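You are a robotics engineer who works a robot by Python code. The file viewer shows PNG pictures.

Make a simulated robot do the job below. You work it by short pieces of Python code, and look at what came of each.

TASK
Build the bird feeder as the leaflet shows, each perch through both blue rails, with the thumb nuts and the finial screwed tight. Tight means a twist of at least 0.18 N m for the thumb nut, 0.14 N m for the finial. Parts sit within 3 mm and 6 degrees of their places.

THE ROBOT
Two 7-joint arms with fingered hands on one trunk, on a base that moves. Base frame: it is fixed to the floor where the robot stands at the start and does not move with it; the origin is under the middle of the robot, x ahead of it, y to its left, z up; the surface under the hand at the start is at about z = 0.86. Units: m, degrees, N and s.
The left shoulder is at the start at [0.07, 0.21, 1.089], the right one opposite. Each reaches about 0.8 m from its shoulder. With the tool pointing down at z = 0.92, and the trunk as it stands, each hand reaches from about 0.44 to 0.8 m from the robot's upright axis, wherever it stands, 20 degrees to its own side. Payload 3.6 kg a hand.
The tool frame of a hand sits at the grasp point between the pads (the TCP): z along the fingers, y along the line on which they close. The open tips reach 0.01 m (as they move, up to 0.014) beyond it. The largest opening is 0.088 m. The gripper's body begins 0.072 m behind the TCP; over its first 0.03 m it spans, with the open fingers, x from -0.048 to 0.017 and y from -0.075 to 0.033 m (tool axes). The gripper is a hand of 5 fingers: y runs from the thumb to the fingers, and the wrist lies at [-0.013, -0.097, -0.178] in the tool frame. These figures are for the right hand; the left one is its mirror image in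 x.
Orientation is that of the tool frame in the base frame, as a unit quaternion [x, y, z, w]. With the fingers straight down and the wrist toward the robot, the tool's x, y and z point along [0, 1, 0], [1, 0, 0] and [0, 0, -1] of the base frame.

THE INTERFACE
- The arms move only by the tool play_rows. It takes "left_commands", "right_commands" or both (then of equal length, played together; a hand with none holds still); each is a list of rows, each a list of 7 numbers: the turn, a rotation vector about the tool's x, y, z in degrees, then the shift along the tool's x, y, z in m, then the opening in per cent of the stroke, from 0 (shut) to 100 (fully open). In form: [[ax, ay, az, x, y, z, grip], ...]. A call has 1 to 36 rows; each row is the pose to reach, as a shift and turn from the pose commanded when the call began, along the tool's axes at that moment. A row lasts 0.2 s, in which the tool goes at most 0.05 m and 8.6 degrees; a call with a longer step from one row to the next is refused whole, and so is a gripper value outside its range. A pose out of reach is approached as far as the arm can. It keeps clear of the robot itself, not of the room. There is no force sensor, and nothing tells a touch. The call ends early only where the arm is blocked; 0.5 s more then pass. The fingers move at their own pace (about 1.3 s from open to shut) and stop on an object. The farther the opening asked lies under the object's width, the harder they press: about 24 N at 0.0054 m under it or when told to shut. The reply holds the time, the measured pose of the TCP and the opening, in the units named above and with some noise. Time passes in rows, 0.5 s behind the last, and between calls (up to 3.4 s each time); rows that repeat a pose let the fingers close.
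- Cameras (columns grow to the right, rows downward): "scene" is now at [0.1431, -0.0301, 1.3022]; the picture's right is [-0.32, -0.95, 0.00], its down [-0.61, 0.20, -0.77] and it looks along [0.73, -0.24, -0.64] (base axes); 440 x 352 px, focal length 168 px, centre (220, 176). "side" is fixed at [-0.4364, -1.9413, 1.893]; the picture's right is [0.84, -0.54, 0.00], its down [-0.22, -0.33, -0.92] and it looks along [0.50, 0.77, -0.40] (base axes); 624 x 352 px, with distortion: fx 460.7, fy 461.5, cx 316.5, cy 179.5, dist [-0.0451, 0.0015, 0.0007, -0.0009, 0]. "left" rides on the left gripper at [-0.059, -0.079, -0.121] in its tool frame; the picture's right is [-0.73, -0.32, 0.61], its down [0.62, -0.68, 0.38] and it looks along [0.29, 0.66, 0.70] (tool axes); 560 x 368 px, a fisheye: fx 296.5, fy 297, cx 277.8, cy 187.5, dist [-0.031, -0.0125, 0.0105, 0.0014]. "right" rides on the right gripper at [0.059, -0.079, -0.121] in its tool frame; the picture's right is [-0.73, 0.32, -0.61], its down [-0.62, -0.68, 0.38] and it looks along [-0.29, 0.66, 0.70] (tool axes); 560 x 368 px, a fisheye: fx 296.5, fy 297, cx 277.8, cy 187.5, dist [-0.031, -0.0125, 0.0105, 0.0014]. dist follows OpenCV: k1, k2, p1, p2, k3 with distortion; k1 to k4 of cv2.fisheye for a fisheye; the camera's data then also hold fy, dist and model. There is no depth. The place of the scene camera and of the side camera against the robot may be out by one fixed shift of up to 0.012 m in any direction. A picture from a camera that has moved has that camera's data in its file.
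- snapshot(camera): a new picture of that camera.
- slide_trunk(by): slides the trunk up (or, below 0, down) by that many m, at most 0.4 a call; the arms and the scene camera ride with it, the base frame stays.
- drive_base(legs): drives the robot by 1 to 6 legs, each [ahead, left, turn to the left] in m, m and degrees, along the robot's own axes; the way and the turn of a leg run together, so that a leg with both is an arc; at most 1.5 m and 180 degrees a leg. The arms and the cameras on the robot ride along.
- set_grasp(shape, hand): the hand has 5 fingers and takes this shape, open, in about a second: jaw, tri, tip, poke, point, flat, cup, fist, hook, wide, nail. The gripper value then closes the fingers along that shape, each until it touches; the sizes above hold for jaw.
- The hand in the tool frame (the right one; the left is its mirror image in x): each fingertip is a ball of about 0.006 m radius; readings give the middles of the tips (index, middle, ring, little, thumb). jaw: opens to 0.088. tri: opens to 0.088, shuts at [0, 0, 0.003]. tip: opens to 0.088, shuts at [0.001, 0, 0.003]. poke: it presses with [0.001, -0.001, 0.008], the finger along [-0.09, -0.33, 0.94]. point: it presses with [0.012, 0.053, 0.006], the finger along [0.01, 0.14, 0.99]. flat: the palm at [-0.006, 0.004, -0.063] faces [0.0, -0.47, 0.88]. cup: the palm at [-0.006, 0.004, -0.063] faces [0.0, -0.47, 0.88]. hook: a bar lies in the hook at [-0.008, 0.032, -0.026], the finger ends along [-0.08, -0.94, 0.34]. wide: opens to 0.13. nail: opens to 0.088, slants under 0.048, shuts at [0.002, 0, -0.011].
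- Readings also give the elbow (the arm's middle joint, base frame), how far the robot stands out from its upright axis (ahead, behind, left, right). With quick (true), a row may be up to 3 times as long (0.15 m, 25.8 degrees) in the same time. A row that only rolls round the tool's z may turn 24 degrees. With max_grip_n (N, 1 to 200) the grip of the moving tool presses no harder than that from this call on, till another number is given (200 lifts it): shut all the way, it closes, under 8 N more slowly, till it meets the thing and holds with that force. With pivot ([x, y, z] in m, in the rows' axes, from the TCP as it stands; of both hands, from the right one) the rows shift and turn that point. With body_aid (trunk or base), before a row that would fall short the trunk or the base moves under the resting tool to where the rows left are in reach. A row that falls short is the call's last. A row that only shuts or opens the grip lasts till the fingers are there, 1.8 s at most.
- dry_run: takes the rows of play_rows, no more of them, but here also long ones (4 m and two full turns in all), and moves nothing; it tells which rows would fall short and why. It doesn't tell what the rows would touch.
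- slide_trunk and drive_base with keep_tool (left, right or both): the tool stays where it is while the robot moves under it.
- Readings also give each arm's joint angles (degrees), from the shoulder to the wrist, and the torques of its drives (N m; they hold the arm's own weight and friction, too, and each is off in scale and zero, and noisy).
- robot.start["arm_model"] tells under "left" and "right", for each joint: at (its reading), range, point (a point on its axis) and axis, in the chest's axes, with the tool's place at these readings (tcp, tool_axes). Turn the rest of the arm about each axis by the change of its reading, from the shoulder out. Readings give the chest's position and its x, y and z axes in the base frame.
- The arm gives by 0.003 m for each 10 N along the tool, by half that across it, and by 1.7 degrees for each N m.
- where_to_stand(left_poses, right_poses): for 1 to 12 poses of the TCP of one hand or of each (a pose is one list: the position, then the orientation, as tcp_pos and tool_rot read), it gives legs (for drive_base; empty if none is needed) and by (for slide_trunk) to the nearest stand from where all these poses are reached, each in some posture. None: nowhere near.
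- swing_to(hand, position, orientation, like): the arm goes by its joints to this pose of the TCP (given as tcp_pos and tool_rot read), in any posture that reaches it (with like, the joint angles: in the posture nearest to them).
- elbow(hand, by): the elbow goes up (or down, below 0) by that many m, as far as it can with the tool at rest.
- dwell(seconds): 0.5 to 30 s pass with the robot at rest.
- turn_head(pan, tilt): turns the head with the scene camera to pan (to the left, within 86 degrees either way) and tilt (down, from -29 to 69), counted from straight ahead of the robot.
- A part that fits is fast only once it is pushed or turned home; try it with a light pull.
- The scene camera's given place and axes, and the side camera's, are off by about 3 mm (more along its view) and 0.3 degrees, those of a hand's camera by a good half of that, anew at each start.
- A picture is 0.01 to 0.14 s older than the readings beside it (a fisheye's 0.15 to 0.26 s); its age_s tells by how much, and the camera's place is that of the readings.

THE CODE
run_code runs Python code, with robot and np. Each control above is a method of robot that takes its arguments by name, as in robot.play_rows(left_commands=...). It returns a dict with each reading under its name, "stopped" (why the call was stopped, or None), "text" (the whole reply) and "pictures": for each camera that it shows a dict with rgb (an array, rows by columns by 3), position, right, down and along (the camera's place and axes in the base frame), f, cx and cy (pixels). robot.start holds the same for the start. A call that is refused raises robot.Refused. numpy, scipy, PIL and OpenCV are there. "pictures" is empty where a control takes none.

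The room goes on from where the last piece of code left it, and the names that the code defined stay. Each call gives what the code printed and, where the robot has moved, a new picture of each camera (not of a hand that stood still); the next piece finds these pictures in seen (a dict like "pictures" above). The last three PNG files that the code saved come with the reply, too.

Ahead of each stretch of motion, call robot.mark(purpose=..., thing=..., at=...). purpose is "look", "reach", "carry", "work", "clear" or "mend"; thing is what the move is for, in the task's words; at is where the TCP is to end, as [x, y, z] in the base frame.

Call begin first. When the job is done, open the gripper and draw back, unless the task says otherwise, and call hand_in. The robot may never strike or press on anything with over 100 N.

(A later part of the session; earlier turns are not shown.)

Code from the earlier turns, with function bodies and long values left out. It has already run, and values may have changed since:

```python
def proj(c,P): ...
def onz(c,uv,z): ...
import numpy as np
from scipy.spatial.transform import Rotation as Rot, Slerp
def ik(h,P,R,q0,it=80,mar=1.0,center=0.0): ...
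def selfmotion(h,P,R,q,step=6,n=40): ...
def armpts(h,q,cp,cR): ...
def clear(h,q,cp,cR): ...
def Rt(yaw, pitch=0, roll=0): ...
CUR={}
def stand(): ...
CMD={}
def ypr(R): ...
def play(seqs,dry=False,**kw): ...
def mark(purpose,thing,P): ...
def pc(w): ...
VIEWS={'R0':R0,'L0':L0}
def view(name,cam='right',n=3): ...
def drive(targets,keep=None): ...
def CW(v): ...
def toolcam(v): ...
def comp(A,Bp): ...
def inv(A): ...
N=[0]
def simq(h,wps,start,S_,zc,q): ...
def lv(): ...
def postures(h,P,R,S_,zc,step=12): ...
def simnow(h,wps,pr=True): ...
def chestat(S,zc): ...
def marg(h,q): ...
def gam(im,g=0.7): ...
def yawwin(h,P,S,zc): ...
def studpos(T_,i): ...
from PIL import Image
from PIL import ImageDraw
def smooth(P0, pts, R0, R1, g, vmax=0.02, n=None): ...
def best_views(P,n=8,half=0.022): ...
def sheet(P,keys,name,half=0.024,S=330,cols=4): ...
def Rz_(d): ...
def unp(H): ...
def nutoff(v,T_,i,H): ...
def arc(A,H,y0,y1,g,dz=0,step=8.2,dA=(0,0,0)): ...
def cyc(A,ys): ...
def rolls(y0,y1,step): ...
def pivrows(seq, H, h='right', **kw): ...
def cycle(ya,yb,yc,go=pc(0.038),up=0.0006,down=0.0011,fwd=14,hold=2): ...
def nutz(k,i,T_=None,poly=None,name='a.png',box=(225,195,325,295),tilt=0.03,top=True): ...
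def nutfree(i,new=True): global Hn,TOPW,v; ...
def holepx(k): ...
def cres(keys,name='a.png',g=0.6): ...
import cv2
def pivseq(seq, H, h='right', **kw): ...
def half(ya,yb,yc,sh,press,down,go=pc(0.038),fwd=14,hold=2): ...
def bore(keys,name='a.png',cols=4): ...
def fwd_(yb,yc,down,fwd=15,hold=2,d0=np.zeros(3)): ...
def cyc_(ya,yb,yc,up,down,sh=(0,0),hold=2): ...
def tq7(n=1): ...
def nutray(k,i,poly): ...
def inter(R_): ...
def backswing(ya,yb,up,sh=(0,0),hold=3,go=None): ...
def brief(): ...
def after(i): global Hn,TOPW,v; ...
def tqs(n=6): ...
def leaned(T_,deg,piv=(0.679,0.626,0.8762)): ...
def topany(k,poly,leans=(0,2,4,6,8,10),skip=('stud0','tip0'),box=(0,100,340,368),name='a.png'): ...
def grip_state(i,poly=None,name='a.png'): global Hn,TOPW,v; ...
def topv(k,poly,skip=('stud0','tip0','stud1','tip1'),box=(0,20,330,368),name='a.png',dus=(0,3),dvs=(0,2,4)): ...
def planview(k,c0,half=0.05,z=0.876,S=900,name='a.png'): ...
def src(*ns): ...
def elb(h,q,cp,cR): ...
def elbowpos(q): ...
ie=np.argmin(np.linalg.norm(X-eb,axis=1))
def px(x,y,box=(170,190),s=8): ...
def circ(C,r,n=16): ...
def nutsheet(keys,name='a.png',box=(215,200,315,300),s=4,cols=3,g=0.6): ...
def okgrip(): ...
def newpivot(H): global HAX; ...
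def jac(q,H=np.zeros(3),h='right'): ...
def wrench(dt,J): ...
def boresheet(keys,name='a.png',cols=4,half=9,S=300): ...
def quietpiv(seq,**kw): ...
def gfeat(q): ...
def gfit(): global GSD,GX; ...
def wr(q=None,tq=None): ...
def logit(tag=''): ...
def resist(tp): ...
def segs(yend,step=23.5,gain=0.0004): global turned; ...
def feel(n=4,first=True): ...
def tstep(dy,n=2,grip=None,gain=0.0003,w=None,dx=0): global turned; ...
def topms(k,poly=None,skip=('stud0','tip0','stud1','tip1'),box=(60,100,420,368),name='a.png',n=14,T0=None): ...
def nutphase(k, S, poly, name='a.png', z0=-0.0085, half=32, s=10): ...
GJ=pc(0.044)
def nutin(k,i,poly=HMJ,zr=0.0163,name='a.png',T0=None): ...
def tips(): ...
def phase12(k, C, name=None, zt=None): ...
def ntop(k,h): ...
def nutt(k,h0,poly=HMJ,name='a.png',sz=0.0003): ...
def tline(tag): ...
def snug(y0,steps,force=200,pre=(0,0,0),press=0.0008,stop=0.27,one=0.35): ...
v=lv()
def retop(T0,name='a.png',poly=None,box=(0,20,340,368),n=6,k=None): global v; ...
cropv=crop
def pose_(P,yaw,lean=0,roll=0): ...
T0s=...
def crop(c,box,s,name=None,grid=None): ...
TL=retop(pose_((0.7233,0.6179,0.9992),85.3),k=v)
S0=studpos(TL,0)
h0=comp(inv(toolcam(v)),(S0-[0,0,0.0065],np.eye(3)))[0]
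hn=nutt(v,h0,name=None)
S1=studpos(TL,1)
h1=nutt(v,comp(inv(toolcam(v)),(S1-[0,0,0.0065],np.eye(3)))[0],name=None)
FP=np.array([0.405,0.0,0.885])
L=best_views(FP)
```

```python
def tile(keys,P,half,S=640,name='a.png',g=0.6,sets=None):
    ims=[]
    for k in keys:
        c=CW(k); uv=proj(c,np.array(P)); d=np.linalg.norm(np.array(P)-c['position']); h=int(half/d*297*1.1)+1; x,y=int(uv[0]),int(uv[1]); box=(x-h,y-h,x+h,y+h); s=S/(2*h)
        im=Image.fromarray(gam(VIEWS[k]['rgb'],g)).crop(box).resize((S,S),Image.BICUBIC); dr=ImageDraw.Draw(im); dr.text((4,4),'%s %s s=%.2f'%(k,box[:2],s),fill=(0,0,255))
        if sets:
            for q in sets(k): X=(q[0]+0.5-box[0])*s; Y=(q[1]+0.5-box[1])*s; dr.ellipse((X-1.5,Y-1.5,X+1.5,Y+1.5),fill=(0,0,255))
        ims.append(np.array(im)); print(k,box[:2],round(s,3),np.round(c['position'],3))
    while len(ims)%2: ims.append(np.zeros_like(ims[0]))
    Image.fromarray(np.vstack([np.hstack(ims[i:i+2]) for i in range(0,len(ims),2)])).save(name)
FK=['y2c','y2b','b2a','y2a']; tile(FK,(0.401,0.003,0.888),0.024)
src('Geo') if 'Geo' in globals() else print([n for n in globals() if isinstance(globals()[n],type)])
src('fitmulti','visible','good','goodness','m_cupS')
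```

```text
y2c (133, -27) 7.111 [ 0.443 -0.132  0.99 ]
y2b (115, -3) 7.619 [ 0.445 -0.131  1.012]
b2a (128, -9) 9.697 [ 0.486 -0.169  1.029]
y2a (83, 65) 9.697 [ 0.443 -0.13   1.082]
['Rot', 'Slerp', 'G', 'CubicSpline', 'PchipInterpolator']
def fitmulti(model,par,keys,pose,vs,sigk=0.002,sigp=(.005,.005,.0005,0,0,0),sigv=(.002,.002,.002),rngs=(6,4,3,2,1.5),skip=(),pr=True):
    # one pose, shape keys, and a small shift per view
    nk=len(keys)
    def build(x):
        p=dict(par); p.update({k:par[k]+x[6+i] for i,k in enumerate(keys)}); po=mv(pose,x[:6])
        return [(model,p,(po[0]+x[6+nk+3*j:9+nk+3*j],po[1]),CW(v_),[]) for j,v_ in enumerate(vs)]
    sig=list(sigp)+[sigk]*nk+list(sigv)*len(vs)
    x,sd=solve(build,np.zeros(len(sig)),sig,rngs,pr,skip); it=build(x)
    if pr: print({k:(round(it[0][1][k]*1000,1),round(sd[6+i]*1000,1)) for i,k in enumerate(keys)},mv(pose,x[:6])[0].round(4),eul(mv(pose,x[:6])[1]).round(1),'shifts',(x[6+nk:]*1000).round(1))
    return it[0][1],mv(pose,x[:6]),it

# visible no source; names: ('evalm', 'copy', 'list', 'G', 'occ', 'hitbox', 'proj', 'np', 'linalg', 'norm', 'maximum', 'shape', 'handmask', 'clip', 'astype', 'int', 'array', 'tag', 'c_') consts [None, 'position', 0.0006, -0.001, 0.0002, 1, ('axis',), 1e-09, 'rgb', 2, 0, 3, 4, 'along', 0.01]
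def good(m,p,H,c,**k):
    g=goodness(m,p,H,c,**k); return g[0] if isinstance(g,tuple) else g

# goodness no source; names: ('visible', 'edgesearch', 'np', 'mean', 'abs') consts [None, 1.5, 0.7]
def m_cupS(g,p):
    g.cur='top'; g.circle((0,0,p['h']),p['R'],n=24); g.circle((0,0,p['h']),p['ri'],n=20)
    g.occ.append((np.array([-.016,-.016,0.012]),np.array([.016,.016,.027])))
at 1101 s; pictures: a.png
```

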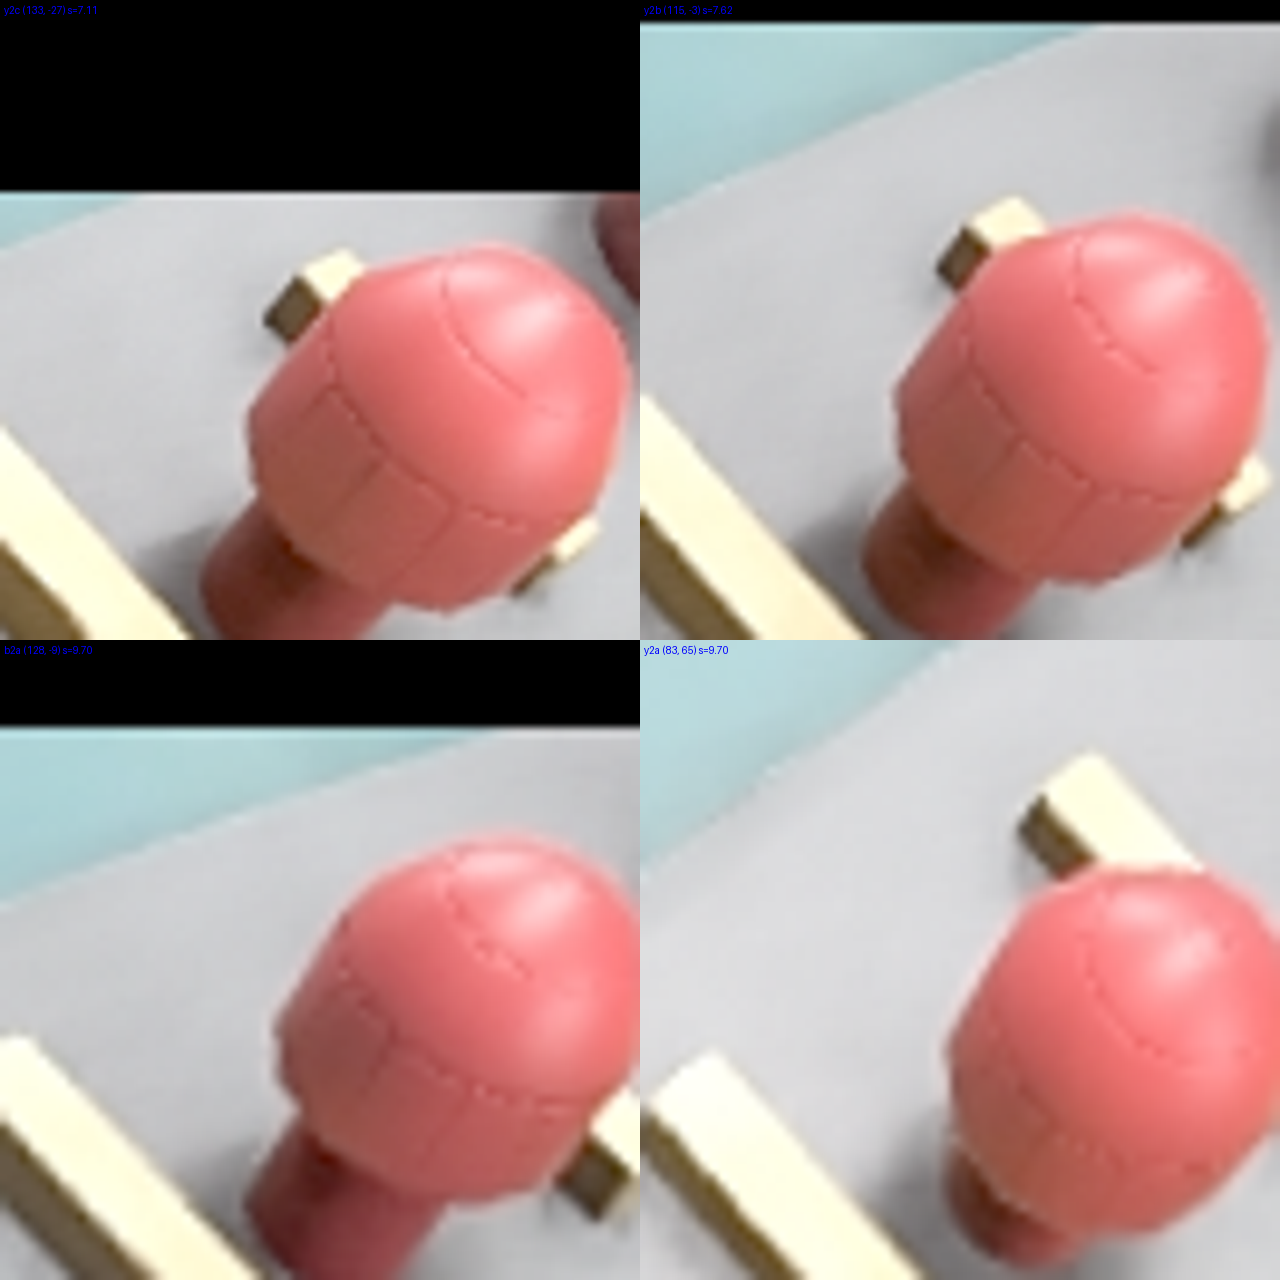

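```python
from scipy.optimize import least_squares
def fibo(n):
    i=np.arange(n)+0.5; z=1-2*i/n; a=np.pi*(1+5**0.5)*i; r=np.sqrt(1-z*z); return np.c_[r*np.cos(a),r*np.sin(a),z]
def sphsil(C,r,cam,n=40):
    d=C-cam; L=np.linalg.norm(d); d=d/L; a=np.cross(d,[0.3,0.2,1]); a/=np.linalg.norm(a); b=np.cross(d,a); t=np.arange(n)*2*np.pi/n
    return C-d*r*r/L+r*np.sqrt(1-r*r/L/L)*(np.cos(t)[:,None]*a+np.sin(t)[:,None]*b)
def projs(c,X):
    try:
        uv=proj(c,np.array(X)); 
        if np.shape(uv)==(len(X),2): return uv
    except Exception: pass
    return np.array([proj(c,p) for p in X])
from scipy.spatial import ConvexHull
def finparts(p,pose,c):
    P,R=pose; cam=np.array(c['position']); t=np.arange(32)*np.pi/16; a=np.radians(15+30*np.arange(12))
    neck=np.vstack([np.c_[p['rn']*np.cos(t),p['rn']*np.sin(t),0*t+z] for z in (0,p['z1']+0.001)])@R.T+P
    bar=np.vstack([np.c_[p['R']*np.cos(a),p['R']*np.sin(a),0*a+z] for z in (p['z1'],p['z2'])])@R.T+P
    s1=sphsil(P+R[:,2]*p['zs'],p['rs'],cam); s2=sphsil(P+R[:,2]*p['zt'],p['rt'],cam)
    return [projs(c,X) for X in (neck,bar,s1,s2)]
def sdist(parts,q):
    D=[]
    for uv in parts:
        e=ConvexHull(uv).equations; D.append((q@e[:,:2].T+e[:,2]).max(1))
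    return np.min(D,axis=0)
def redcont(k,uv0,half,thr=0.30,up=4):
    im=VIEWS[k]['rgb'].astype(np.float32); x0,y0=max(int(uv0[0]-half),0),max(int(uv0[1]-half),0); sub=im[y0:int(uv0[1]+half),x0:int(uv0[0]+half)]
    sub=cv2.resize(sub,None,fx=up,fy=up,interpolation=cv2.INTER_CUBIC); r=(sub[...,0]-np.maximum(sub[...,1],sub[...,2]))/(sub[...,0]+25)
    m=(r>thr)&(sub[...,1]<sub[...,2]*1.45+12); lab,n=ndi.label(m); l=lab[int((uv0[1]-y0)*up),int((uv0[0]-x0)*up)]
    if l==0: l=np.bincount(lab.ravel())[1:].argmax()+1
    m=ndi.binary_fill_holes(lab==l); cs=cv2.findContours(m.astype(np.uint8),cv2.RETR_EXTERNAL,cv2.CHAIN_APPROX_NONE)[0]; q=max(cs,key=len)[::3,0].astype(float)
    return (q+0.5)/up-0.5+[x0,y0]
FC={k:redcont(k,proj(CW(k),np.array([0.401,0.003,0.893])),48) for k in FK}
PF=dict(rn=0.007,z1=0.014,z2=0.026,R=0.013,zs=0.026,rs=0.012,zt=0.033,rt=0.008); ks=list(PF)
def unpackf(x): return {k:x[4+i] for i,k in enumerate(ks)},(x[:3],Rz_(np.degrees(x[3])))
def resf(x):
    p,po=unpackf(x); out=[]
    for j,k in enumerate(FK): out.append(sdist(finparts(p,(po[0]+x[12+3*j:15+3*j],po[1]),CW(k)),FC[k])/0.5)
    return np.concatenate(out+[x[12:]/0.0004,[(x[2]-0.868)/0.0003]])
best=None
for ph in (0,10,20):
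    x0=np.r_[0.405,0.0,0.868,np.radians(ph),[PF[k] for k in ks],np.zeros(12)]; r=least_squares(resf,x0,loss='soft_l1',x_scale=np.r_[[1e-3]*3,0.1,[1e-3]*20])
    if best is None or r.cost<best.cost: best=r
x=best.x; PF,FPOSE=unpackf(x); print({k:round(a*1000,1) for k,a in PF.items()},np.round(x[:3],4),np.degrees(x[3])%30,'rms',np.sqrt(np.mean(best.fun**2))*0.5,np.round(x[12:]*1000,1))
tile(FK,(0.403,0.002,0.888),0.03,sets=lambda k:np.vstack(finparts(PF,(FPOSE[0]+x[12+3*FK.index(k):15+3*FK.index(k)],FPOSE[1]),CW(k))))
```

```text
{'rn': np.float64(7.4), 'z1': np.float64(18.1), 'z2': np.float64(29.7), 'R': np.float64(13.7), 'zs': np.float64(29.4), 'rs': np.float64(11.8), 'zt': np.float64(25.4), 'rt': np.float64(-13.8)} [0.4138 0.0038 0.868 ] 22.167942290638443 rms 0.9386376663661469 [ 0.2 -0.6 -3.1 -0.8 -1.2  0.  -0.3  0.6  0.3  1.7  1.6  0.2]
y2c (122, -36) 5.614 [ 0.443 -0.132  0.99 ]
y2b (105, -11) 6.038 [ 0.445 -0.131  1.012]
b2a (120, -16) 7.619 [ 0.486 -0.169  1.029]
y2a (75, 58) 7.619 [ 0.443 -0.13   1.082]
at 1101 s; pictures: a.png
```

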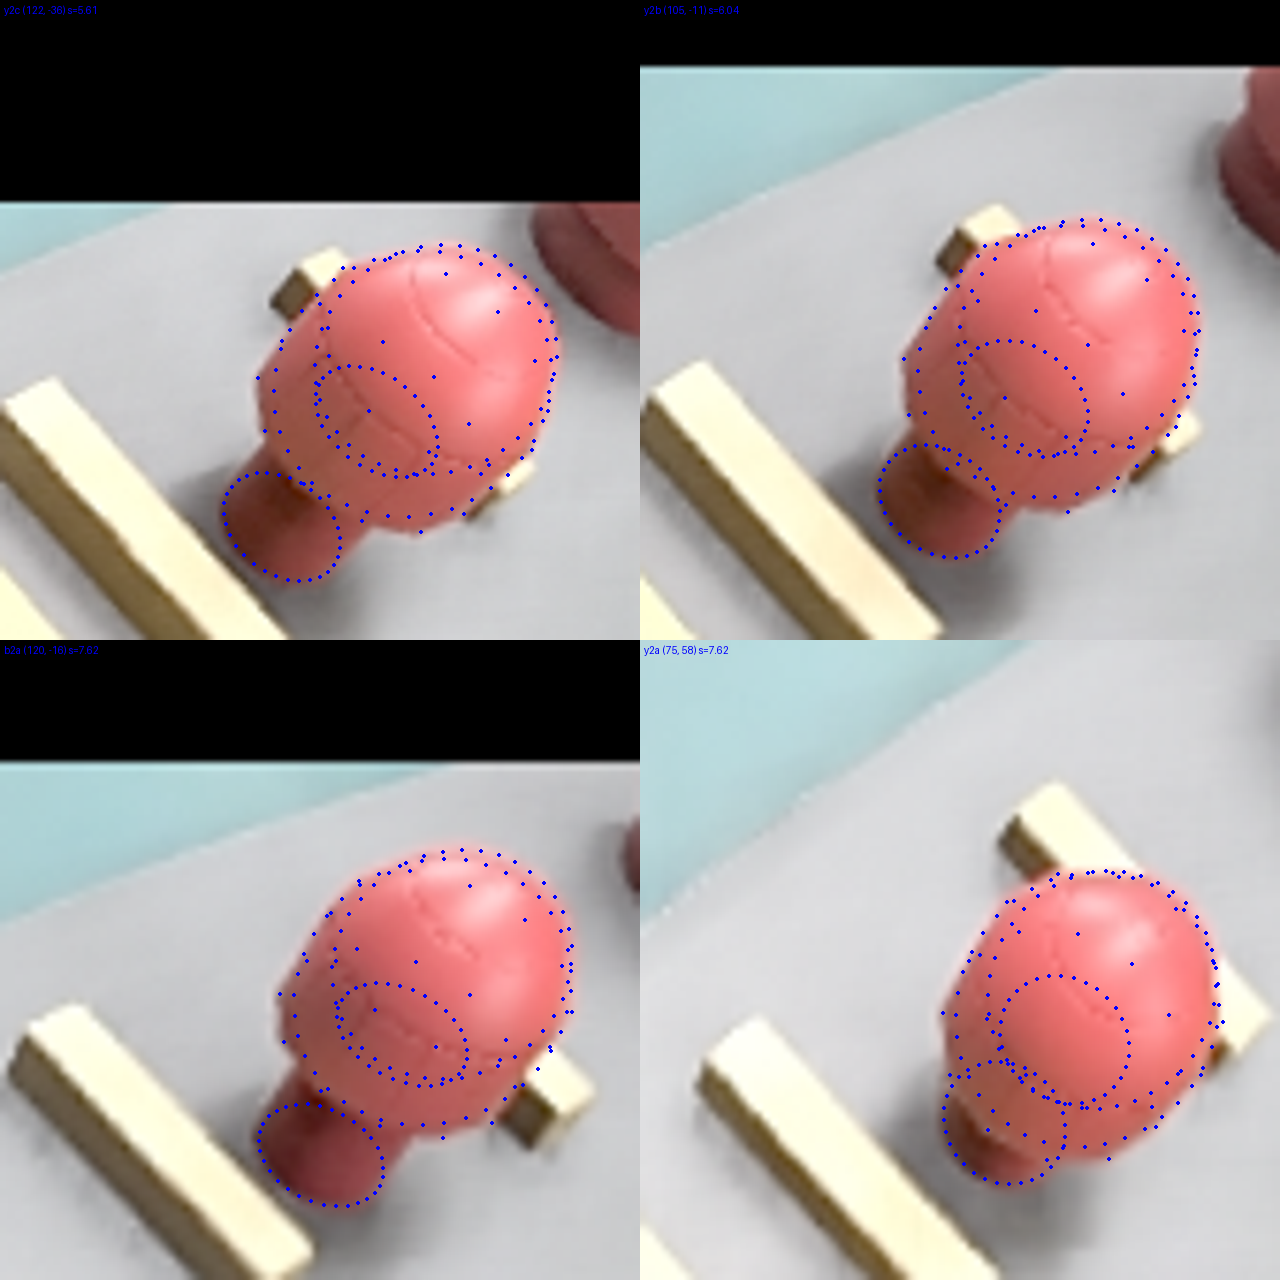

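```python
def finrings(p):
    t=np.arange(24)*np.pi/12; a=np.radians(15+30*np.arange(12)); rg=lambda r,z,t:np.c_[r*np.cos(t),r*np.sin(t),0*t+z]
    return [np.vstack([rg(p['rn'],0,t),rg(p['rn'],p['z1']+0.001,t)]),np.vstack([rg(p['R'],p['z1'],a),rg(p['R'],p['z2'],a),rg(p['r3'],p['z3'],t),rg(p['r4'],p['z4'],t)])]
def finparts(p,pose,c): return [projs(c,X@pose[1].T+pose[0]) for X in finrings(p)]
PF=dict(rn=0.0074,z1=0.018,z2=0.030,R=0.0138,r3=0.009,z3=0.038,r4=0.003,z4=0.042); ks=list(PF); PF0=np.array([PF[k] for k in ks])
SEAM={'y2c':dict(o=(133,-27),s=7.111,z2=[(335,387),(383,458),(455,503),(525,528)],z3=[(443,290),(465,345),(520,393)],z1=[(278,460),(332,530),(405,578)]),
      'y2b':dict(o=(115,-3),s=7.619,z2=[(972-640,370),(1022-640,438),(1095-640,482),(1175-640,498)],z3=[(1075-640,280),(1108-640,345),(1155-640,372)],z1=[])}
def seamres(p,po,k):
    out=[]; c=CW(k); t=np.radians(np.arange(0,360,3))
    for key,rr in (('z2',p['R']*0.985),('z3',p['r3'])):
        uv=projs(c,np.c_[rr*np.cos(t),rr*np.sin(t),0*t+p[key]]+po[0]); e=ConvexHull(uv).equations
        q=np.array(SEAM[k][key])/SEAM[k]['s']+SEAM[k]['o']-0.5; out.append((q@e[:,:2].T+e[:,2]).max(1))
    return np.concatenate(out)
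def resf(x):
    p,po=unpackf(x); out=[]
    for j,k in enumerate(FK):
        pj=(po[0]+x[12+3*j:15+3*j],po[1]); out.append(sdist(finparts(p,pj,CW(k)),FC[k])/0.5)
        if k in SEAM: out.append(seamres(p,pj,k)/0.2)
    return np.concatenate(out+[x[12:]/0.001,[(x[2]-0.868)/0.0003],(x[4:12]-PF0)/0.003])
best=None
for ph in (0,10,20):
    x0=np.r_[0.4138,0.0038,0.868,np.radians(ph),PF0,np.zeros(12)]; r=least_squares(resf,x0,loss='soft_l1',x_scale=np.r_[[1e-3]*3,0.1,[1e-3]*20])
    if best is None or r.cost<best.cost: best=r
x=best.x; PF,FPOSE=unpackf(x); print({k:round(float(a)*1000,1) for k,a in PF.items()},np.round(x[:3],4),np.degrees(x[3])%30,'rms',np.sqrt(np.mean(best.fun**2))*0.5,np.round(x[12:]*1000,1))
tile(FK,(0.403,0.002,0.888),0.03,sets=lambda k:np.vstack(finparts(PF,(FPOSE[0]+x[12+3*FK.index(k):15+3*FK.index(k)],FPOSE[1]),CW(k))))
c=CW('y2a')
for q in ((75+757/7.619,58+(1015-640)/7.619),(75+(1035-640)/7.619,58+(1022-640)/7.619)): pass
for nm,(X,Y) in dict(a=(757,1015),b=(700,1060),c=(1060,780),d=(1015,810),e=(1270,1015),f=(1228,1050)).items(): print(nm,np.round(onz(c,np.array([75+(X-640)/7.619-0.5,58+(Y-640)/7.619-0.5]),0.876),4))
```

```text
{'rn': 7.4, 'z1': 18.2, 'z2': 29.5, 'R': 13.7, 'r3': 8.6, 'z3': 37.6, 'r4': 3.0, 'z4': 41.2} [0.4139 0.0036 0.868 ] 23.354282700079693 rms 0.9244500238825638 [ 0.2 -0.8 -2.8 -0.9 -1.1  0.2 -0.4  0.6  0.4  1.6  1.8  0.3]
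y2c (122, -36) 5.614 [ 0.443 -0.132  0.99 ]
y2b (105, -11) 6.038 [ 0.445 -0.131  1.012]
b2a (120, -16) 7.619 [ 0.486 -0.169  1.029]
y2a (75, 58) 7.619 [ 0.443 -0.13   1.082]
a [ 0.3893 -0.0133  0.876 ]
b [ 0.389  -0.0217  0.876 ]
c [0.3888 0.0367 0.876 ]
d [0.3886 0.029  0.876 ]
e [0.4276 0.0366 0.876 ]
f [0.4274 0.0287 0.876 ]
at 1101 s; pictures: a.png
```

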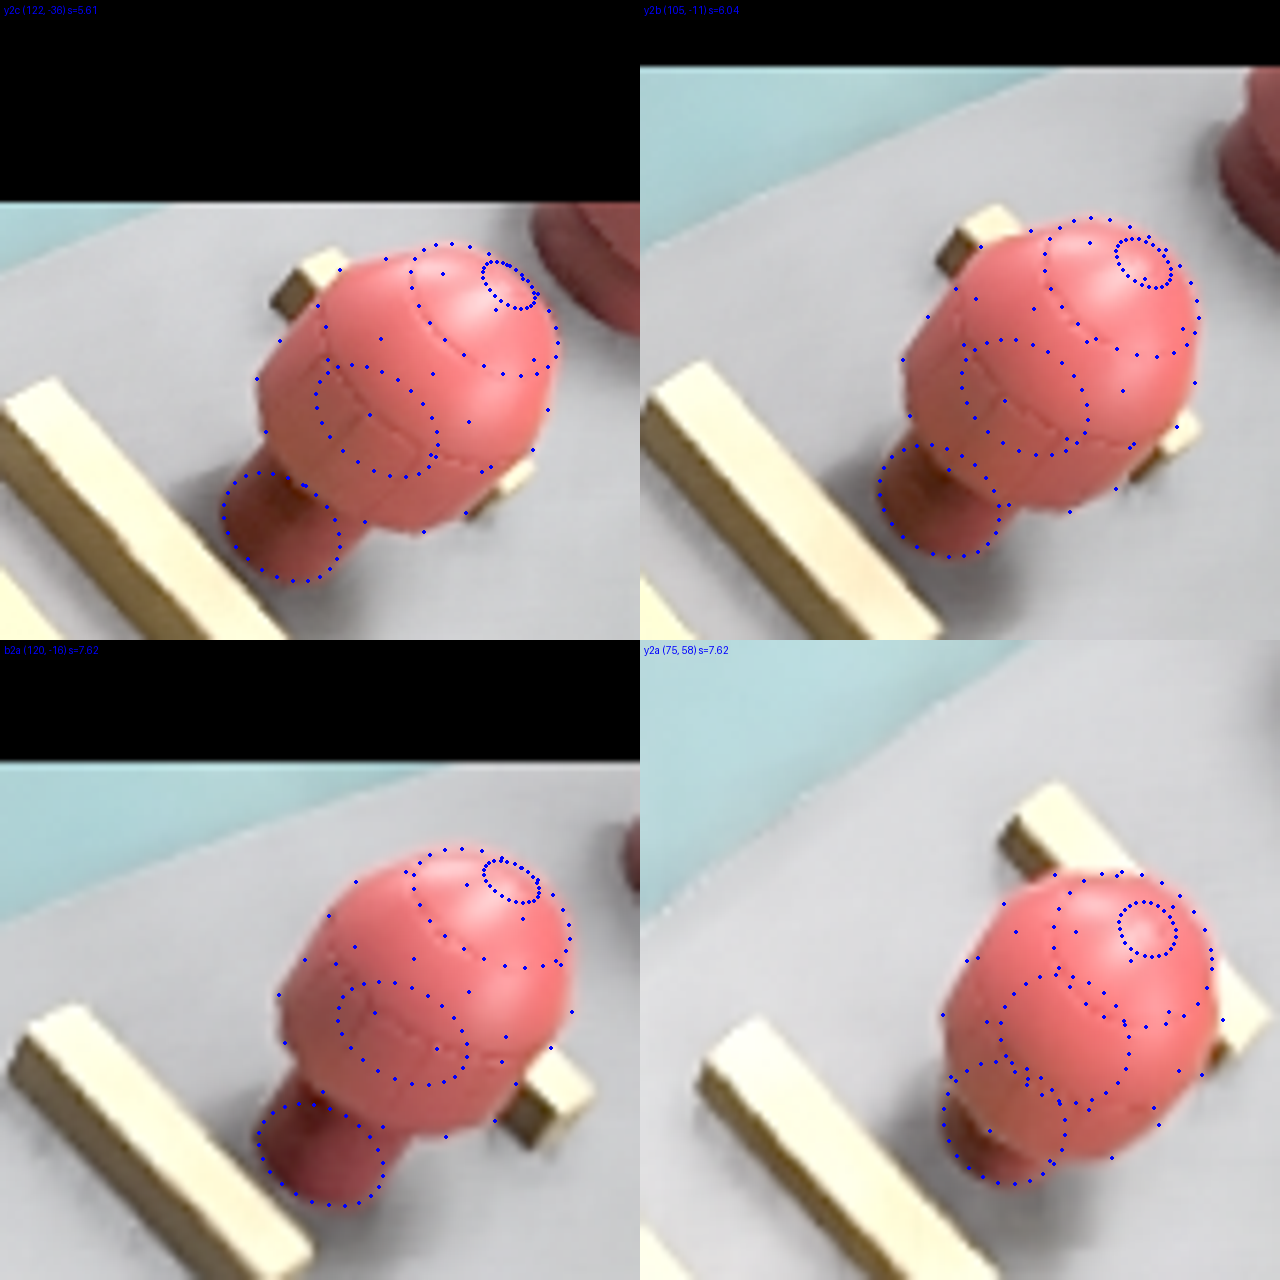

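```python
j=0; c=CW('y2c'); pj=FPOSE[0]+x[12:15]
for q in SEAM['y2c']['z2'][:3]:
    X=onz(c,np.array(q)/7.111+SEAM['y2c']['o']-0.5,pj[2]+PF['z2'])-pj; print(np.round(X*1000,1),round(np.degrees(np.arctan2(X[1],X[0])),1))
FT=np.array([0.4139,0.0036,0.895]); CT=np.array([0.7234,0.618,1.040]); zc=1.341
u0m=lambda h: np.interp(h,[0,15,30,45,60],[0.08,0.051,0.033,0.028,0.035])
import time; t0=time.time()
for hd in (45,35,25,15):
    for v0 in (0.55,0.47,0.40):
        S=np.array([u0m(hd),v0,hd]); cp,cR=chestat(S,zc); out=[]
        for y in (-60,-35,-10,15):
            ps_=[q for q in postures('right',FT,Rt(y),S,zc,15) if q[0]>-20 and min(clear('right',q,cp,cR).values())>0.02]
            out.append((y,round(max([marg('right',q) for q in ps_],default=-1))))
        w=yawwin('right',CT,S,zc); print(np.round(S,3),out,None if w is None else np.round(w[1:3]),round(time.time()-t0))
```

```text
[ -5.5 -12.6  29.5] -113.5
[  1.5 -13.9  29.5] -83.9
[  7.4 -11.2  29.5] -56.4
[ 0.028  0.55  45.   ] [(-60, 20), (-35, 27), (-10, -1), (15, 1)] [-61. 125.] 2
[ 0.028  0.47  45.   ] [(-60, 16), (-35, 20), (-10, 16), (15, -1)] [-54. 120.] 3
[ 0.028  0.4   45.   ] [(-60, 17), (-35, 12), (-10, 18), (15, -1)] [-47. 103.] 5
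[ 0.031  0.55  35.   ] [(-60, 18), (-35, 30), (-10, 7), (15, 7)] [-65. 115.] 6
[ 0.031  0.47  35.   ] [(-60, 18), (-35, 17), (-10, 30), (15, 25)] [-51. 105.] 7
[ 0.031  0.4   35.   ] [(-60, 20), (-35, 10), (-10, 29), (15, 3)] [-34.  86.] 9
[ 0.039  0.55  25.   ] [(-60, 22), (-35, 23), (-10, 10), (15, 10)] [-57. 105.] 10
[ 0.039  0.47  25.   ] [(-60, 22), (-35, 18), (-10, 39), (15, 42)] [-44.  88.] 11
[ 0.039  0.4   25.   ] [(-60, 16), (-35, 21), (-10, 21), (15, 38)] [-15.  69.] 13
[ 0.051  0.55  15.   ] [(-60, 31), (-35, 25), (-10, 50), (15, 49)] [-55.  89.] 14
[ 0.051  0.47  15.   ] [(-60, 26), (-35, 32), (-10, 29), (15, 48)] [-25.  71.] 16
[ 0.051  0.4   15.   ] [(-60, 12), (-35, 25), (-10, 29), (15, 35)] None 16
at 1101 s; pictures: none, as the robot has not moved
```

```python
S_=stand(); zc=CUR['chest position'][2]; cp,cR=chestat(S_,zc); g44=pc(0.044)
for q in sorted([q for q in postures('right',FT,Rt(-39),S_,zc,12)],key=lambda q:q[2]):
    print(q.round(0),'m',round(marg('right',q)),'elbow',armpts('right',q,cp,cR)[0][ie].round(2),round(min(clear('right',q,cp,cR).values()),3))
P0=CMD['right'][0]
for Wc in ([(P0+[0,0,0.035],Rt(7)),((0.72,0.46,1.05),Rt(0)),((0.68,0.33,1.02),Rt(-10)),((0.58,0.18,0.99),Rt(-25)),((0.48,0.07,0.96),Rt(-35)),(FT+[0,0,0.04],Rt(-39)),(FT,Rt(-39))],
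           [(P0+[0,0,0.035],Rt(7)),((0.72,0.42,1.04),Rt(-10)),((0.68,0.28,0.98),Rt(-30)),((0.58,0.14,0.95),Rt(-39)),((0.48,0.05,0.94),Rt(-39)),(FT+[0,0,0.04],Rt(-39)),(FT,Rt(-39))]):
    simnow('right',[(np.array(p),R,g44) for p,R in Wc]); print()
```

```text
[  12.   83. -146.   81.  139.   54.   58.] m 1 elbow [0.43 0.23 1.29] 0.114
[   5.   84. -137.   81.  138.   53.   57.] m 10 elbow [0.43 0.23 1.29] 0.114
[  -3.   85. -128.   81.  138.   52.   56.] m 19 elbow [0.43 0.22 1.29] 0.114
[ -11.   85. -119.   81.  137.   52.   55.] m 27 elbow [0.42 0.22 1.3 ] 0.114
[ -19.   85. -110.   81.  137.   51.   54.] m 27 elbow [0.42 0.22 1.3 ] 0.114
[ -27.   86. -101.   81.  136.   51.   53.] m 28 elbow [0.42 0.22 1.3 ] 0.114
[-35.  86. -92.  81. 136.  50.  53.] m 28 elbow [0.42 0.22 1.3 ] 0.114
[-43.  86. -84.  81. 136.  50.  52.] m 23 elbow [0.42 0.21 1.3 ] 0.114
[-51.  86. -75.  81. 135.  49.  52.] m 15 elbow [0.41 0.21 1.3 ] 0.114
[-60.  85. -66.  81. 135.  49.  51.] m 6 elbow [0.41 0.21 1.31] 0.114
[-64.  14.  61.  81.  53. -30.  21.] m 2 elbow [0.11 0.2  1.2 ] 0.114
[-59.  11.  66.  81.  52. -35.  14.] m 7 elbow [0.11 0.22 1.18] 0.114
[-53.   9.  73.  81.  50. -40.   7.] m 13 elbow [0.11 0.23 1.16] 0.114
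[-48.   8.  79.  81.  48. -44.   1.] m 18 elbow [0.12 0.25 1.14] 0.114
[-42.   7.  86.  81.  45. -49.  -5.] m 24 elbow [0.13 0.26 1.12] 0.114
[-36.   7.  92.  81.  42. -53. -11.] m 28 elbow [0.15 0.28 1.1 ] 0.114
[-30.   7.  99.  81.  38. -57. -17.] m 24 elbow [0.17 0.3  1.08] 0.114
[-24.   8. 105.  81.  34. -61. -23.] m 20 elbow [0.19 0.31 1.07] 0.114
[-18.  10. 112.  81.  30. -64. -29.] m 17 elbow [0.21 0.32 1.06] 0.114
[-12.  13. 118.  81.  25. -67. -35.] m 14 elbow [0.24 0.33 1.06] 0.114
[ -7.  16. 124.  81.  20. -70. -41.] m 11 elbow [0.27 0.34 1.06] 0.114
[ -2.  20. 130.  81.  15. -72. -48.] m 9 elbow [0.29 0.35 1.06] 0.114
[  3.  24. 135.  81.  10. -73. -54.] m 8 elbow [0.32 0.35 1.07] 0.114
[  8.  28. 141.  81.   5. -74. -61.] m 6 elbow [0.35 0.35 1.08] 0.109
[ 12.  33. 146.  81.  -0. -74. -67.] m 1 elbow [0.37 0.34 1.1 ] 0.103
     [0.724 0.55  1.063] [7. 0. 0.] [  92.   82. -111.  101.   49.  -56.   75.] [25, 0.119, 'leaf', 0.0]
     [0.72 0.46 1.05] [0. 0. 0.] [  91.   94. -112.  104.   46.  -53.   75.] [26, 0.112, 'leaf', 0.0]
     [0.68 0.33 1.02] [-10.   0.   0.] [  88.  111. -116.  107.   41.  -46.   77.] [29, 0.099, 'leaf', 0.0]
     [0.58 0.18 0.99] [-25.   0.   0.] [  86.  133. -124.  108.   33.  -38.   82.] [14, 0.107, 'leaf', 0.0]
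     [0.48 0.07 0.96] [-35.   0.   0.] [  85.  146. -132.  100.   28.  -24.   84.] [1, 0.179, 'table', 0.0001]
     [0.414 0.004 0.935] [-39.   0.   0.] [  83.  146. -142.   88.    6.  -10.  111.] [1, 0.154, 'table', 0.0001]
     [0.414 0.004 0.895] [-39.   0.   0.] [  92.  146. -146.   81.   10.  -10.  102.] [1, 0.116, 'table', 0.0033]

     [0.724 0.55  1.063] [7. 0. 0.] [  92.   82. -111.  101.   49.  -56.   75.] [25, 0.119, 'leaf', 0.0]
     [0.72 0.42 1.04] [-10.   0.   0.] [  90.   97. -113.  103.   44.  -56.   83.] [24, 0.11, 'leaf', 0.0]
     [0.68 0.28 0.98] [-30.   0.   0.] [  86.  107. -123.   99.   37.  -50.  100.] [24, 0.107, 'leaf', 0.0]
     [0.58 0.14 0.95] [-39.   0.   0.] [  84.  125. -132.   99.   28.  -37.  104.] [15, 0.144, 'leaf', 0.0]
     [0.48 0.05 0.94] [-39.   0.   0.] [  83.  140. -138.   94.   19.  -21.  102.] [7, 0.159, 'table', 0.0]
     [0.414 0.004 0.935] [-39.   0.   0.] [  83.  146. -142.   88.    6.  -10.  111.] [1, 0.154, 'table', 0.0001]
     [0.414 0.004 0.895] [-39.   0.   0.] [  92.  146. -146.   81.   10.  -10.  102.] [1, 0.116, 'table', 0.0033]
at 1101 s; pictures: none, as the robot has not moved
```

```python
qs=simnow('right',[(P0+[0,0,0.04],Rt(7),g44)],pr=False)
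def ride(P,R,S0,S1):
    Rr=Rz_(S1[2]-S0[2]); return np.r_[S1[:2],0]+Rr@(P-np.r_[S0[:2],0]),Rr@R
def trychain(S,q,st,Wc,pr=True):
    res=[]
    for p,y in Wc:
        q,*r=simq('right',[(np.array(p,float),Rt(y),g44)],st,S,zc,q); st=(np.array(p,float),Rt(y)); res.append(r)
        if pr: print('    ',np.round(p,3),y,q.round(0),r)
    return q,st,min(r[0] for r in res),max(r[3] for r in res),min(r[1] for r in res)
for S in ([0.031,0.47,35],[0.034,0.47,30],[0.039,0.47,25],[0.039,0.50,25],[0.045,0.50,20],[0.051,0.53,15]):
    S=np.array(S); st0=ride(P0+[0,0,0.04],Rt(7),S_,S); cp,cR=chestat(S,zc)
    L=sorted(selfmotion('right',cR.T@(st0[0]-cp),cR.T@st0[1],qs,step=12,n=20)+[qs],key=lambda q:q[2])
    for q0 in (qs,min(L,key=lambda q:abs(q[2]+70))):
        for yp in (-9,21):
            m=0.5*(st0[0]+FT); q,st,mg,er,cl=trychain(S,q0,st0,[((m[0]+0.02,m[1],0.99),yp/2),(FT+[0,0,0.05],yp),(FT,yp)],pr=False)
            print(S,np.round(st0[0],2),'q3 %d yaw %d'%(q0[2],yp),q.round(0),'marg',mg,'err',er,'clear',cl)
```

```text
[ 0.031  0.47  35.   ] [0.72 0.34 1.07] q3 -110 yaw -9 [  94.  141. -145.   97.   13.   -5.   70.] marg 2 err 0.0 clear 0.114
[ 0.031  0.47  35.   ] [0.72 0.34 1.07] q3 -110 yaw 21 [  94.  136. -146.   85.  -12.   22.   74.] marg 1 err 0.0001 clear 0.114
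[ 0.031  0.47  35.   ] [0.72 0.34 1.07] q3 -66 yaw -9 [  92.  139. -146.   97.  -17.   -5.  103.] marg 1 err 0.0002 clear 0.114
[ 0.031  0.47  35.   ] [0.72 0.34 1.07] q3 -66 yaw 21 [  95.  137. -145.   85.  -17.   22.   78.] marg 2 err 0.0001 clear 0.114
[ 0.034  0.47  30.   ] [0.71 0.29 1.07] q3 -110 yaw -9 [  96.  136. -145.   99.   14.   -9.   68.] marg 2 err 0.0 clear 0.114
[ 0.034  0.47  30.   ] [0.71 0.29 1.07] q3 -110 yaw 21 [  56.  104. -146.   88.   74.   37.   17.] marg 1 err 0.0001 clear 0.114
[ 0.034  0.47  30.   ] [0.71 0.29 1.07] q3 -66 yaw -9 [  93.  134. -146.   99.   -2.   -8.   86.] marg 1 err 0.0002 clear 0.114
[ 0.034  0.47  30.   ] [0.71 0.29 1.07] q3 -66 yaw 21 [  94.  130. -146.   88.  -15.   19.   78.] marg 1 err 0.0002 clear 0.114
[ 0.039  0.47  25.   ] [0.69 0.23 1.07] q3 -110 yaw -9 [  98.  132. -146.  101.   18.  -12.   63.] marg 1 err 0.0002 clear 0.114
[ 0.039  0.47  25.   ] [0.69 0.23 1.07] q3 -110 yaw 21 [  50.  102. -134.   90.   72.   32.   16.] marg 13 err 0.0002 clear 0.114
[ 0.039  0.47  25.   ] [0.69 0.23 1.07] q3 -66 yaw -9 [  76.  114. -146.  101.  -48.  -20.  149.] marg 1 err 0.0001 clear 0.114
[ 0.039  0.47  25.   ] [0.69 0.23 1.07] q3 -66 yaw 21 [  97.  126. -146.   90.  -27.   17.   89.] marg 1 err 0.0002 clear 0.114
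[ 0.039  0.5   25.   ] [0.69 0.26 1.07] q3 -110 yaw -9 [  96.  129. -146.   95.   24.   -6.   60.] marg 1 err 0.0 clear 0.114
[ 0.039  0.5   25.   ] [0.69 0.26 1.07] q3 -110 yaw 21 [  27.   97. -119.   83.   74.   41.   21.] marg 28 err 0.0002 clear 0.114
[ 0.039  0.5   25.   ] [0.69 0.26 1.07] q3 -66 yaw -9 [  95.  128. -146.   95.   14.   -6.   71.] marg 1 err 0.0002 clear 0.114
[ 0.039  0.5   25.   ] [0.69 0.26 1.07] q3 -66 yaw 21 [  65.  104. -146.   83.   58.   32.   28.] marg 1 err 0.0002 clear 0.114
[ 0.045  0.5   20.   ] [0.67 0.2  1.07] q3 -110 yaw -9 [ 104.  129. -146.   97.   45.  -12.   33.] marg 1 err 0.0001 clear 0.114
[ 0.045  0.5   20.   ] [0.67 0.2  1.07] q3 -110 yaw 21 [ 112.  130. -144.   85.  120.  -29.  -70.] marg 3 err 0.0002 clear 0.114
[ 0.045  0.5   20.   ] [0.67 0.2  1.07] q3 -66 yaw -9 [  84.  113. -146.   97.  -44.  -12.  140.] marg 1 err 0.0002 clear 0.114
[ 0.045  0.5   20.   ] [0.67 0.2  1.07] q3 -66 yaw 21 [  47.   99. -127.   85.   61.   30.   26.] marg 20 err 0.0001 clear 0.114
[ 0.051  0.53  15.   ] [0.65 0.18 1.07] q3 -110 yaw -9 [  86.  108. -146.   92.  -51.   -8.  147.] marg 1 err 0.0002 clear 0.114
[ 0.051  0.53  15.   ] [0.65 0.18 1.07] q3 -110 yaw 21 [ 123.  128. -146.   79.  114.  -37.  -69.] marg 1 err 0.0002 clear 0.114
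[ 0.051  0.53  15.   ] [0.65 0.18 1.07] q3 -66 yaw -9 [  86.  108. -146.   92.  -52.   -8.  147.] marg 1 err 0.0002 clear 0.114
[ 0.051  0.53  15.   ] [0.65 0.18 1.07] q3 -66 yaw 21 [ 123.  129. -145.   79.  113.  -38.  -68.] marg 2 err 0.0001 clear 0.114
at 1101 s; pictures: none, as the robot has not moved
```

```python
def trypath(S,q,st,Wc):
    mg=99; q6=99; cl=9; er=0; cp,cR=chestat(S,zc)
    for p,y in Wc:
        n=max(2,int(np.linalg.norm(np.array(p)-st[0])/0.03),int(abs(y-ypr(st[1])[0])/8)); y0=ypr(st[1])[0]
        for a in np.arange(1,n+1)/n:
            q,ep,e2=ik('right',cR.T@(st[0]+(np.array(p)-st[0])*a-cp),cR.T@Rt(y0+(y-y0)*a),q,it=25)
            mg=min(mg,marg('right',q)); q6=min(q6,abs(q[5])); er=max(er,ep); cl=min(cl,min(clear('right',q,cp,cR).values()))
        st=(np.array(p,float),Rt(y))
    return q,st,round(mg),round(q6),round(er,4),round(cl,3)
for hd,v0 in ((45.3,0.25),(45.3,0.15),(35,0.30),(35,0.2),(25,0.35),(25,0.27),(15,0.40),(15,0.32)):
    S=np.array([u0m(hd),v0,hd]); st0=ride(P0+[0,0,0.04],Rt(7),S_,S); cp,cR=chestat(S,zc)
    L=sorted(selfmotion('right',cR.T@(st0[0]-cp),cR.T@st0[1],qs,step=12,n=20)+[qs],key=lambda q:q[2])
    for q0 in (qs,min(L,key=lambda q:abs(q[2]+60))):
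        o=[]
        for yp in (-39,-9,21,51):
            m=0.5*(st0[0]+FT); q,st,*r=trypath(S,q0,st0,[((m[0],m[1],0.99),(yp+ypr(st0[1])[0])/2),(FT+[0,0,0.05],yp),(FT,yp)])
            o.append('y%d m%d q6 %d %s'%(yp,r[0],r[1],'' if r[2]<0.001 else 'ERR'))
        print(np.round(S,3),np.round(st0[0],2),'q3 %d'%q0[2],o)
```

```text
[ 0.028  0.25  45.3  ] [0.72 0.25 1.07] q3 -110 ['y-39 m1 q6 59 ERR', 'y-9 m1 q6 53 ', 'y21 m1 q6 14 ERR', 'y51 m1 q6 1 ERR']
[ 0.028  0.25  45.3  ] [0.72 0.25 1.07] q3 -57 ['y-39 m1 q6 62 ERR', 'y-9 m7 q6 53 ', 'y21 m10 q6 39 ', 'y51 m1 q6 1 ERR']
[ 0.028  0.15  45.3  ] [0.72 0.15 1.07] q3 -110 ['y-39 m1 q6 60 ERR', 'y-9 m1 q6 58 ERR', 'y21 m1 q6 49 ', 'y51 m1 q6 15 ']
[ 0.028  0.15  45.3  ] [0.72 0.15 1.07] q3 -57 ['y-39 m1 q6 63 ERR', 'y-9 m1 q6 60 ERR', 'y21 m4 q6 49 ', 'y51 m10 q6 31 ']
[ 0.031  0.3   35.   ] [0.72 0.17 1.07] q3 -110 ['y-39 m1 q6 58 ', 'y-9 m1 q6 43 ', 'y21 m1 q6 13 ERR', 'y51 m1 q6 3 ']
[ 0.031  0.3   35.   ] [0.72 0.17 1.07] q3 -57 ['y-39 m8 q6 60 ', 'y-9 m11 q6 48 ', 'y21 m10 q6 30 ', 'y51 m1 q6 3 ']
[ 0.031  0.2   35.   ] [0.72 0.07 1.07] q3 -110 ['y-39 m1 q6 60 ERR', 'y-9 m1 q6 57 ', 'y21 m1 q6 40 ', 'y51 m1 q6 10 ']
[ 0.031  0.2   35.   ] [0.72 0.07 1.07] q3 -57 ['y-39 m1 q6 63 ERR', 'y-9 m3 q6 58 ', 'y21 m7 q6 44 ', 'y51 m14 q6 19 ']
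[ 0.039  0.35  25.   ] [0.69 0.11 1.07] q3 -110 ['y-39 m1 q6 58 ', 'y-9 m1 q6 37 ', 'y21 m1 q6 8 ', 'y51 m28 q6 6 ']
[ 0.039  0.35  25.   ] [0.69 0.11 1.07] q3 -57 ['y-39 m11 q6 58 ', 'y-9 m16 q6 42 ', 'y21 m4 q6 15 ', 'y51 m1 q6 3 ']
[ 0.039  0.27  25.   ] [0.69 0.03 1.07] q3 -110 ['y-39 m1 q6 59 ERR', 'y-9 m1 q6 54 ', 'y21 m1 q6 26 ', 'y51 m2 q6 1 ']
[ 0.039  0.27  25.   ] [0.69 0.03 1.07] q3 -57 ['y-39 m1 q6 62 ERR', 'y-9 m7 q6 52 ', 'y21 m13 q6 33 ', 'y51 m1 q6 1 ']
[ 0.051  0.4   15.   ] [0.65 0.05 1.07] q3 -110 ['y-39 m5 q6 56 ', 'y-9 m1 q6 31 ', 'y21 m1 q6 4 ', 'y51 m1 q6 13 ERR']
[ 0.051  0.4   15.   ] [0.65 0.05 1.07] q3 -57 ['y-39 m16 q6 55 ', 'y-9 m21 q6 34 ', 'y21 m1 q6 4 ', 'y51 m32 q6 2 ']
[ 0.051  0.32  15.   ] [ 0.65 -0.03  1.07] q3 -110 ['y-39 m6 q6 58 ', 'y-9 m4 q6 49 ', 'y21 m1 q6 20 ', 'y51 m1 q6 4 ERR']
[ 0.051  0.32  15.   ] [ 0.65 -0.03  1.07] q3 -57 ['y-39 m6 q6 61 ', 'y-9 m11 q6 48 ', 'y21 m18 q6 23 ', 'y51 m27 q6 0 ']
at 1101 s; pictures: none, as the robot has not moved
```

```python
P0,R0=CMD['right']; mark('clear','right thumb nut',P0+[0,0,0.04])
seq=smooth(P0,[P0+[0,0,0.04]],R0,Rt(15),GJ,vmax=0.018); play({'right':seq})
mark('reach','finial',FT); drive([(0.028,0.25,45.3)])
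N[0]+=1; v=lv(); view(v,'right',4); view('sc11','scene',8)
S_=stand(); zc=CUR['chest position'][2]; cp,cR=chestat(S_,zc); qn=np.array(CUR['right_joint angles']); st0=CMD['right']
for q in sorted(selfmotion('right',cR.T@(st0[0]-cp),cR.T@st0[1],qn,step=12,n=20),key=lambda q:q[2]):
    if -100<q[2]<-20:
        e=armpts('right',q,cp,cR)[0][ie]; qq,st,*r=trypath(S_,q,st0,[((0.60,0.14,1.0),17),((0.48,0.05,0.965),20),(FT+[0,0,0.045],21),(FT,21)]); print(q.round(0),'elbow z %.3f'%e[2],qq.round(0),r)
print(armpts('right',qn,cp,cR)[0][ie]); cropv('sc11',(110,110,230,200),10,'a.png')
```

```text
right P [0.7251 0.5513 1.0701] ypr [15.15 -0.28 -0.23] err mm [0.8 1.2 2.3] open 0.0444 
   q [92.3, 84.9, -109.4, 102.4, 51.8, -52.2, 64.5] tq [8.07, -0.31, 6.32, 0.47, -0.25, 0.23, 0.09] elbow [0.479 0.279 1.337] clear {}
   stand [ 0.028  0.551 45.3  ] chest z 1.3428 t 1102.6
left P [0.2431 0.7509 1.2152] ypr [137.13 -65.97 -10.89] err mm [0. 0. 0.] open 0.0384 
   q [118.0, 65.4, -118.6, 108.3, 117.0, -58.8, 134.8] tq [11.39, -6.01, 7.94, -1.62, 0.22, 0.51, 0.06] elbow [-0.162  0.743  1.398] clear {}
right P [0.7246 0.2507 1.0686] ypr [14.9  -0.04  0.16] err mm [0. 0. 0.] open 0.0444 
   q [92.2, 85.0, -109.4, 102.3, 51.8, -51.8, 64.5] tq [6.98, -1.41, 5.79, -0.21, -0.23, 0.28, 0.12] elbow [ 0.481 -0.019  1.337] clear {}
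   stand [ 0.023  0.255 45.1  ] chest z 1.3412 t 1105.1
[ 76.  84. -92. 100.  52. -52.  62.] elbow z 1.326 [  91.  146. -146.  121.   20.  -14.   44.] [1, 14, np.float64(0.0257), np.float64(0.137)]
[ 68.  84. -83. 100.  52. -53.  61.] elbow z 1.322 [  91.  146. -146.  121.   20.  -14.   44.] [1, 14, np.float64(0.0257), np.float64(0.137)]
[ 60.  84. -74. 100.  52. -53.  61.] elbow z 1.318 [  50.  101. -146.  120.  -57.  -52.  154.] [1, 28, np.float64(0.0001), np.float64(0.114)]
[ 52.  84. -66. 100.  52. -54.  60.] elbow z 1.314 [  50.  101. -146.  120.  -57.  -52.  154.] [1, 32, np.float64(0.0001), np.float64(0.114)]
[ 44.  83. -57. 100.  51. -55.  59.] elbow z 1.309 [  50.  101. -146.  120.  -57.  -52.  154.] [1, 33, np.float64(0.0), np.float64(0.114)]
[ 36.  82. -48. 100.  51. -56.  58.] elbow z 1.303 [  42.   99. -140.  120.  -57.  -54.  155.] [7, 33, np.float64(0.0), np.float64(0.114)]
[ 28.  81. -39. 100.  50. -57.  57.] elbow z 1.296 [  31.   98. -130.  120.  -57.  -56.  157.] [13, 33, np.float64(0.0001), np.float64(0.114)]
[ 21.  80. -30. 100.  49. -59.  55.] elbow z 1.285 [  22.   97. -123.  120.  -56.  -57.  158.] [13, 33, np.float64(0.0001), np.float64(0.114)]
[ 14.  77. -21. 100.  48. -61.  53.] elbow z 1.271 [  17.   97. -118.  120.  -56.  -57.  158.] [13, 33, np.float64(0.0001), np.float64(0.114)]
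[ 0.4727146  -0.02165136  1.33426144]
at 1105 s; pictures: scene, right, left, side, a.png
```

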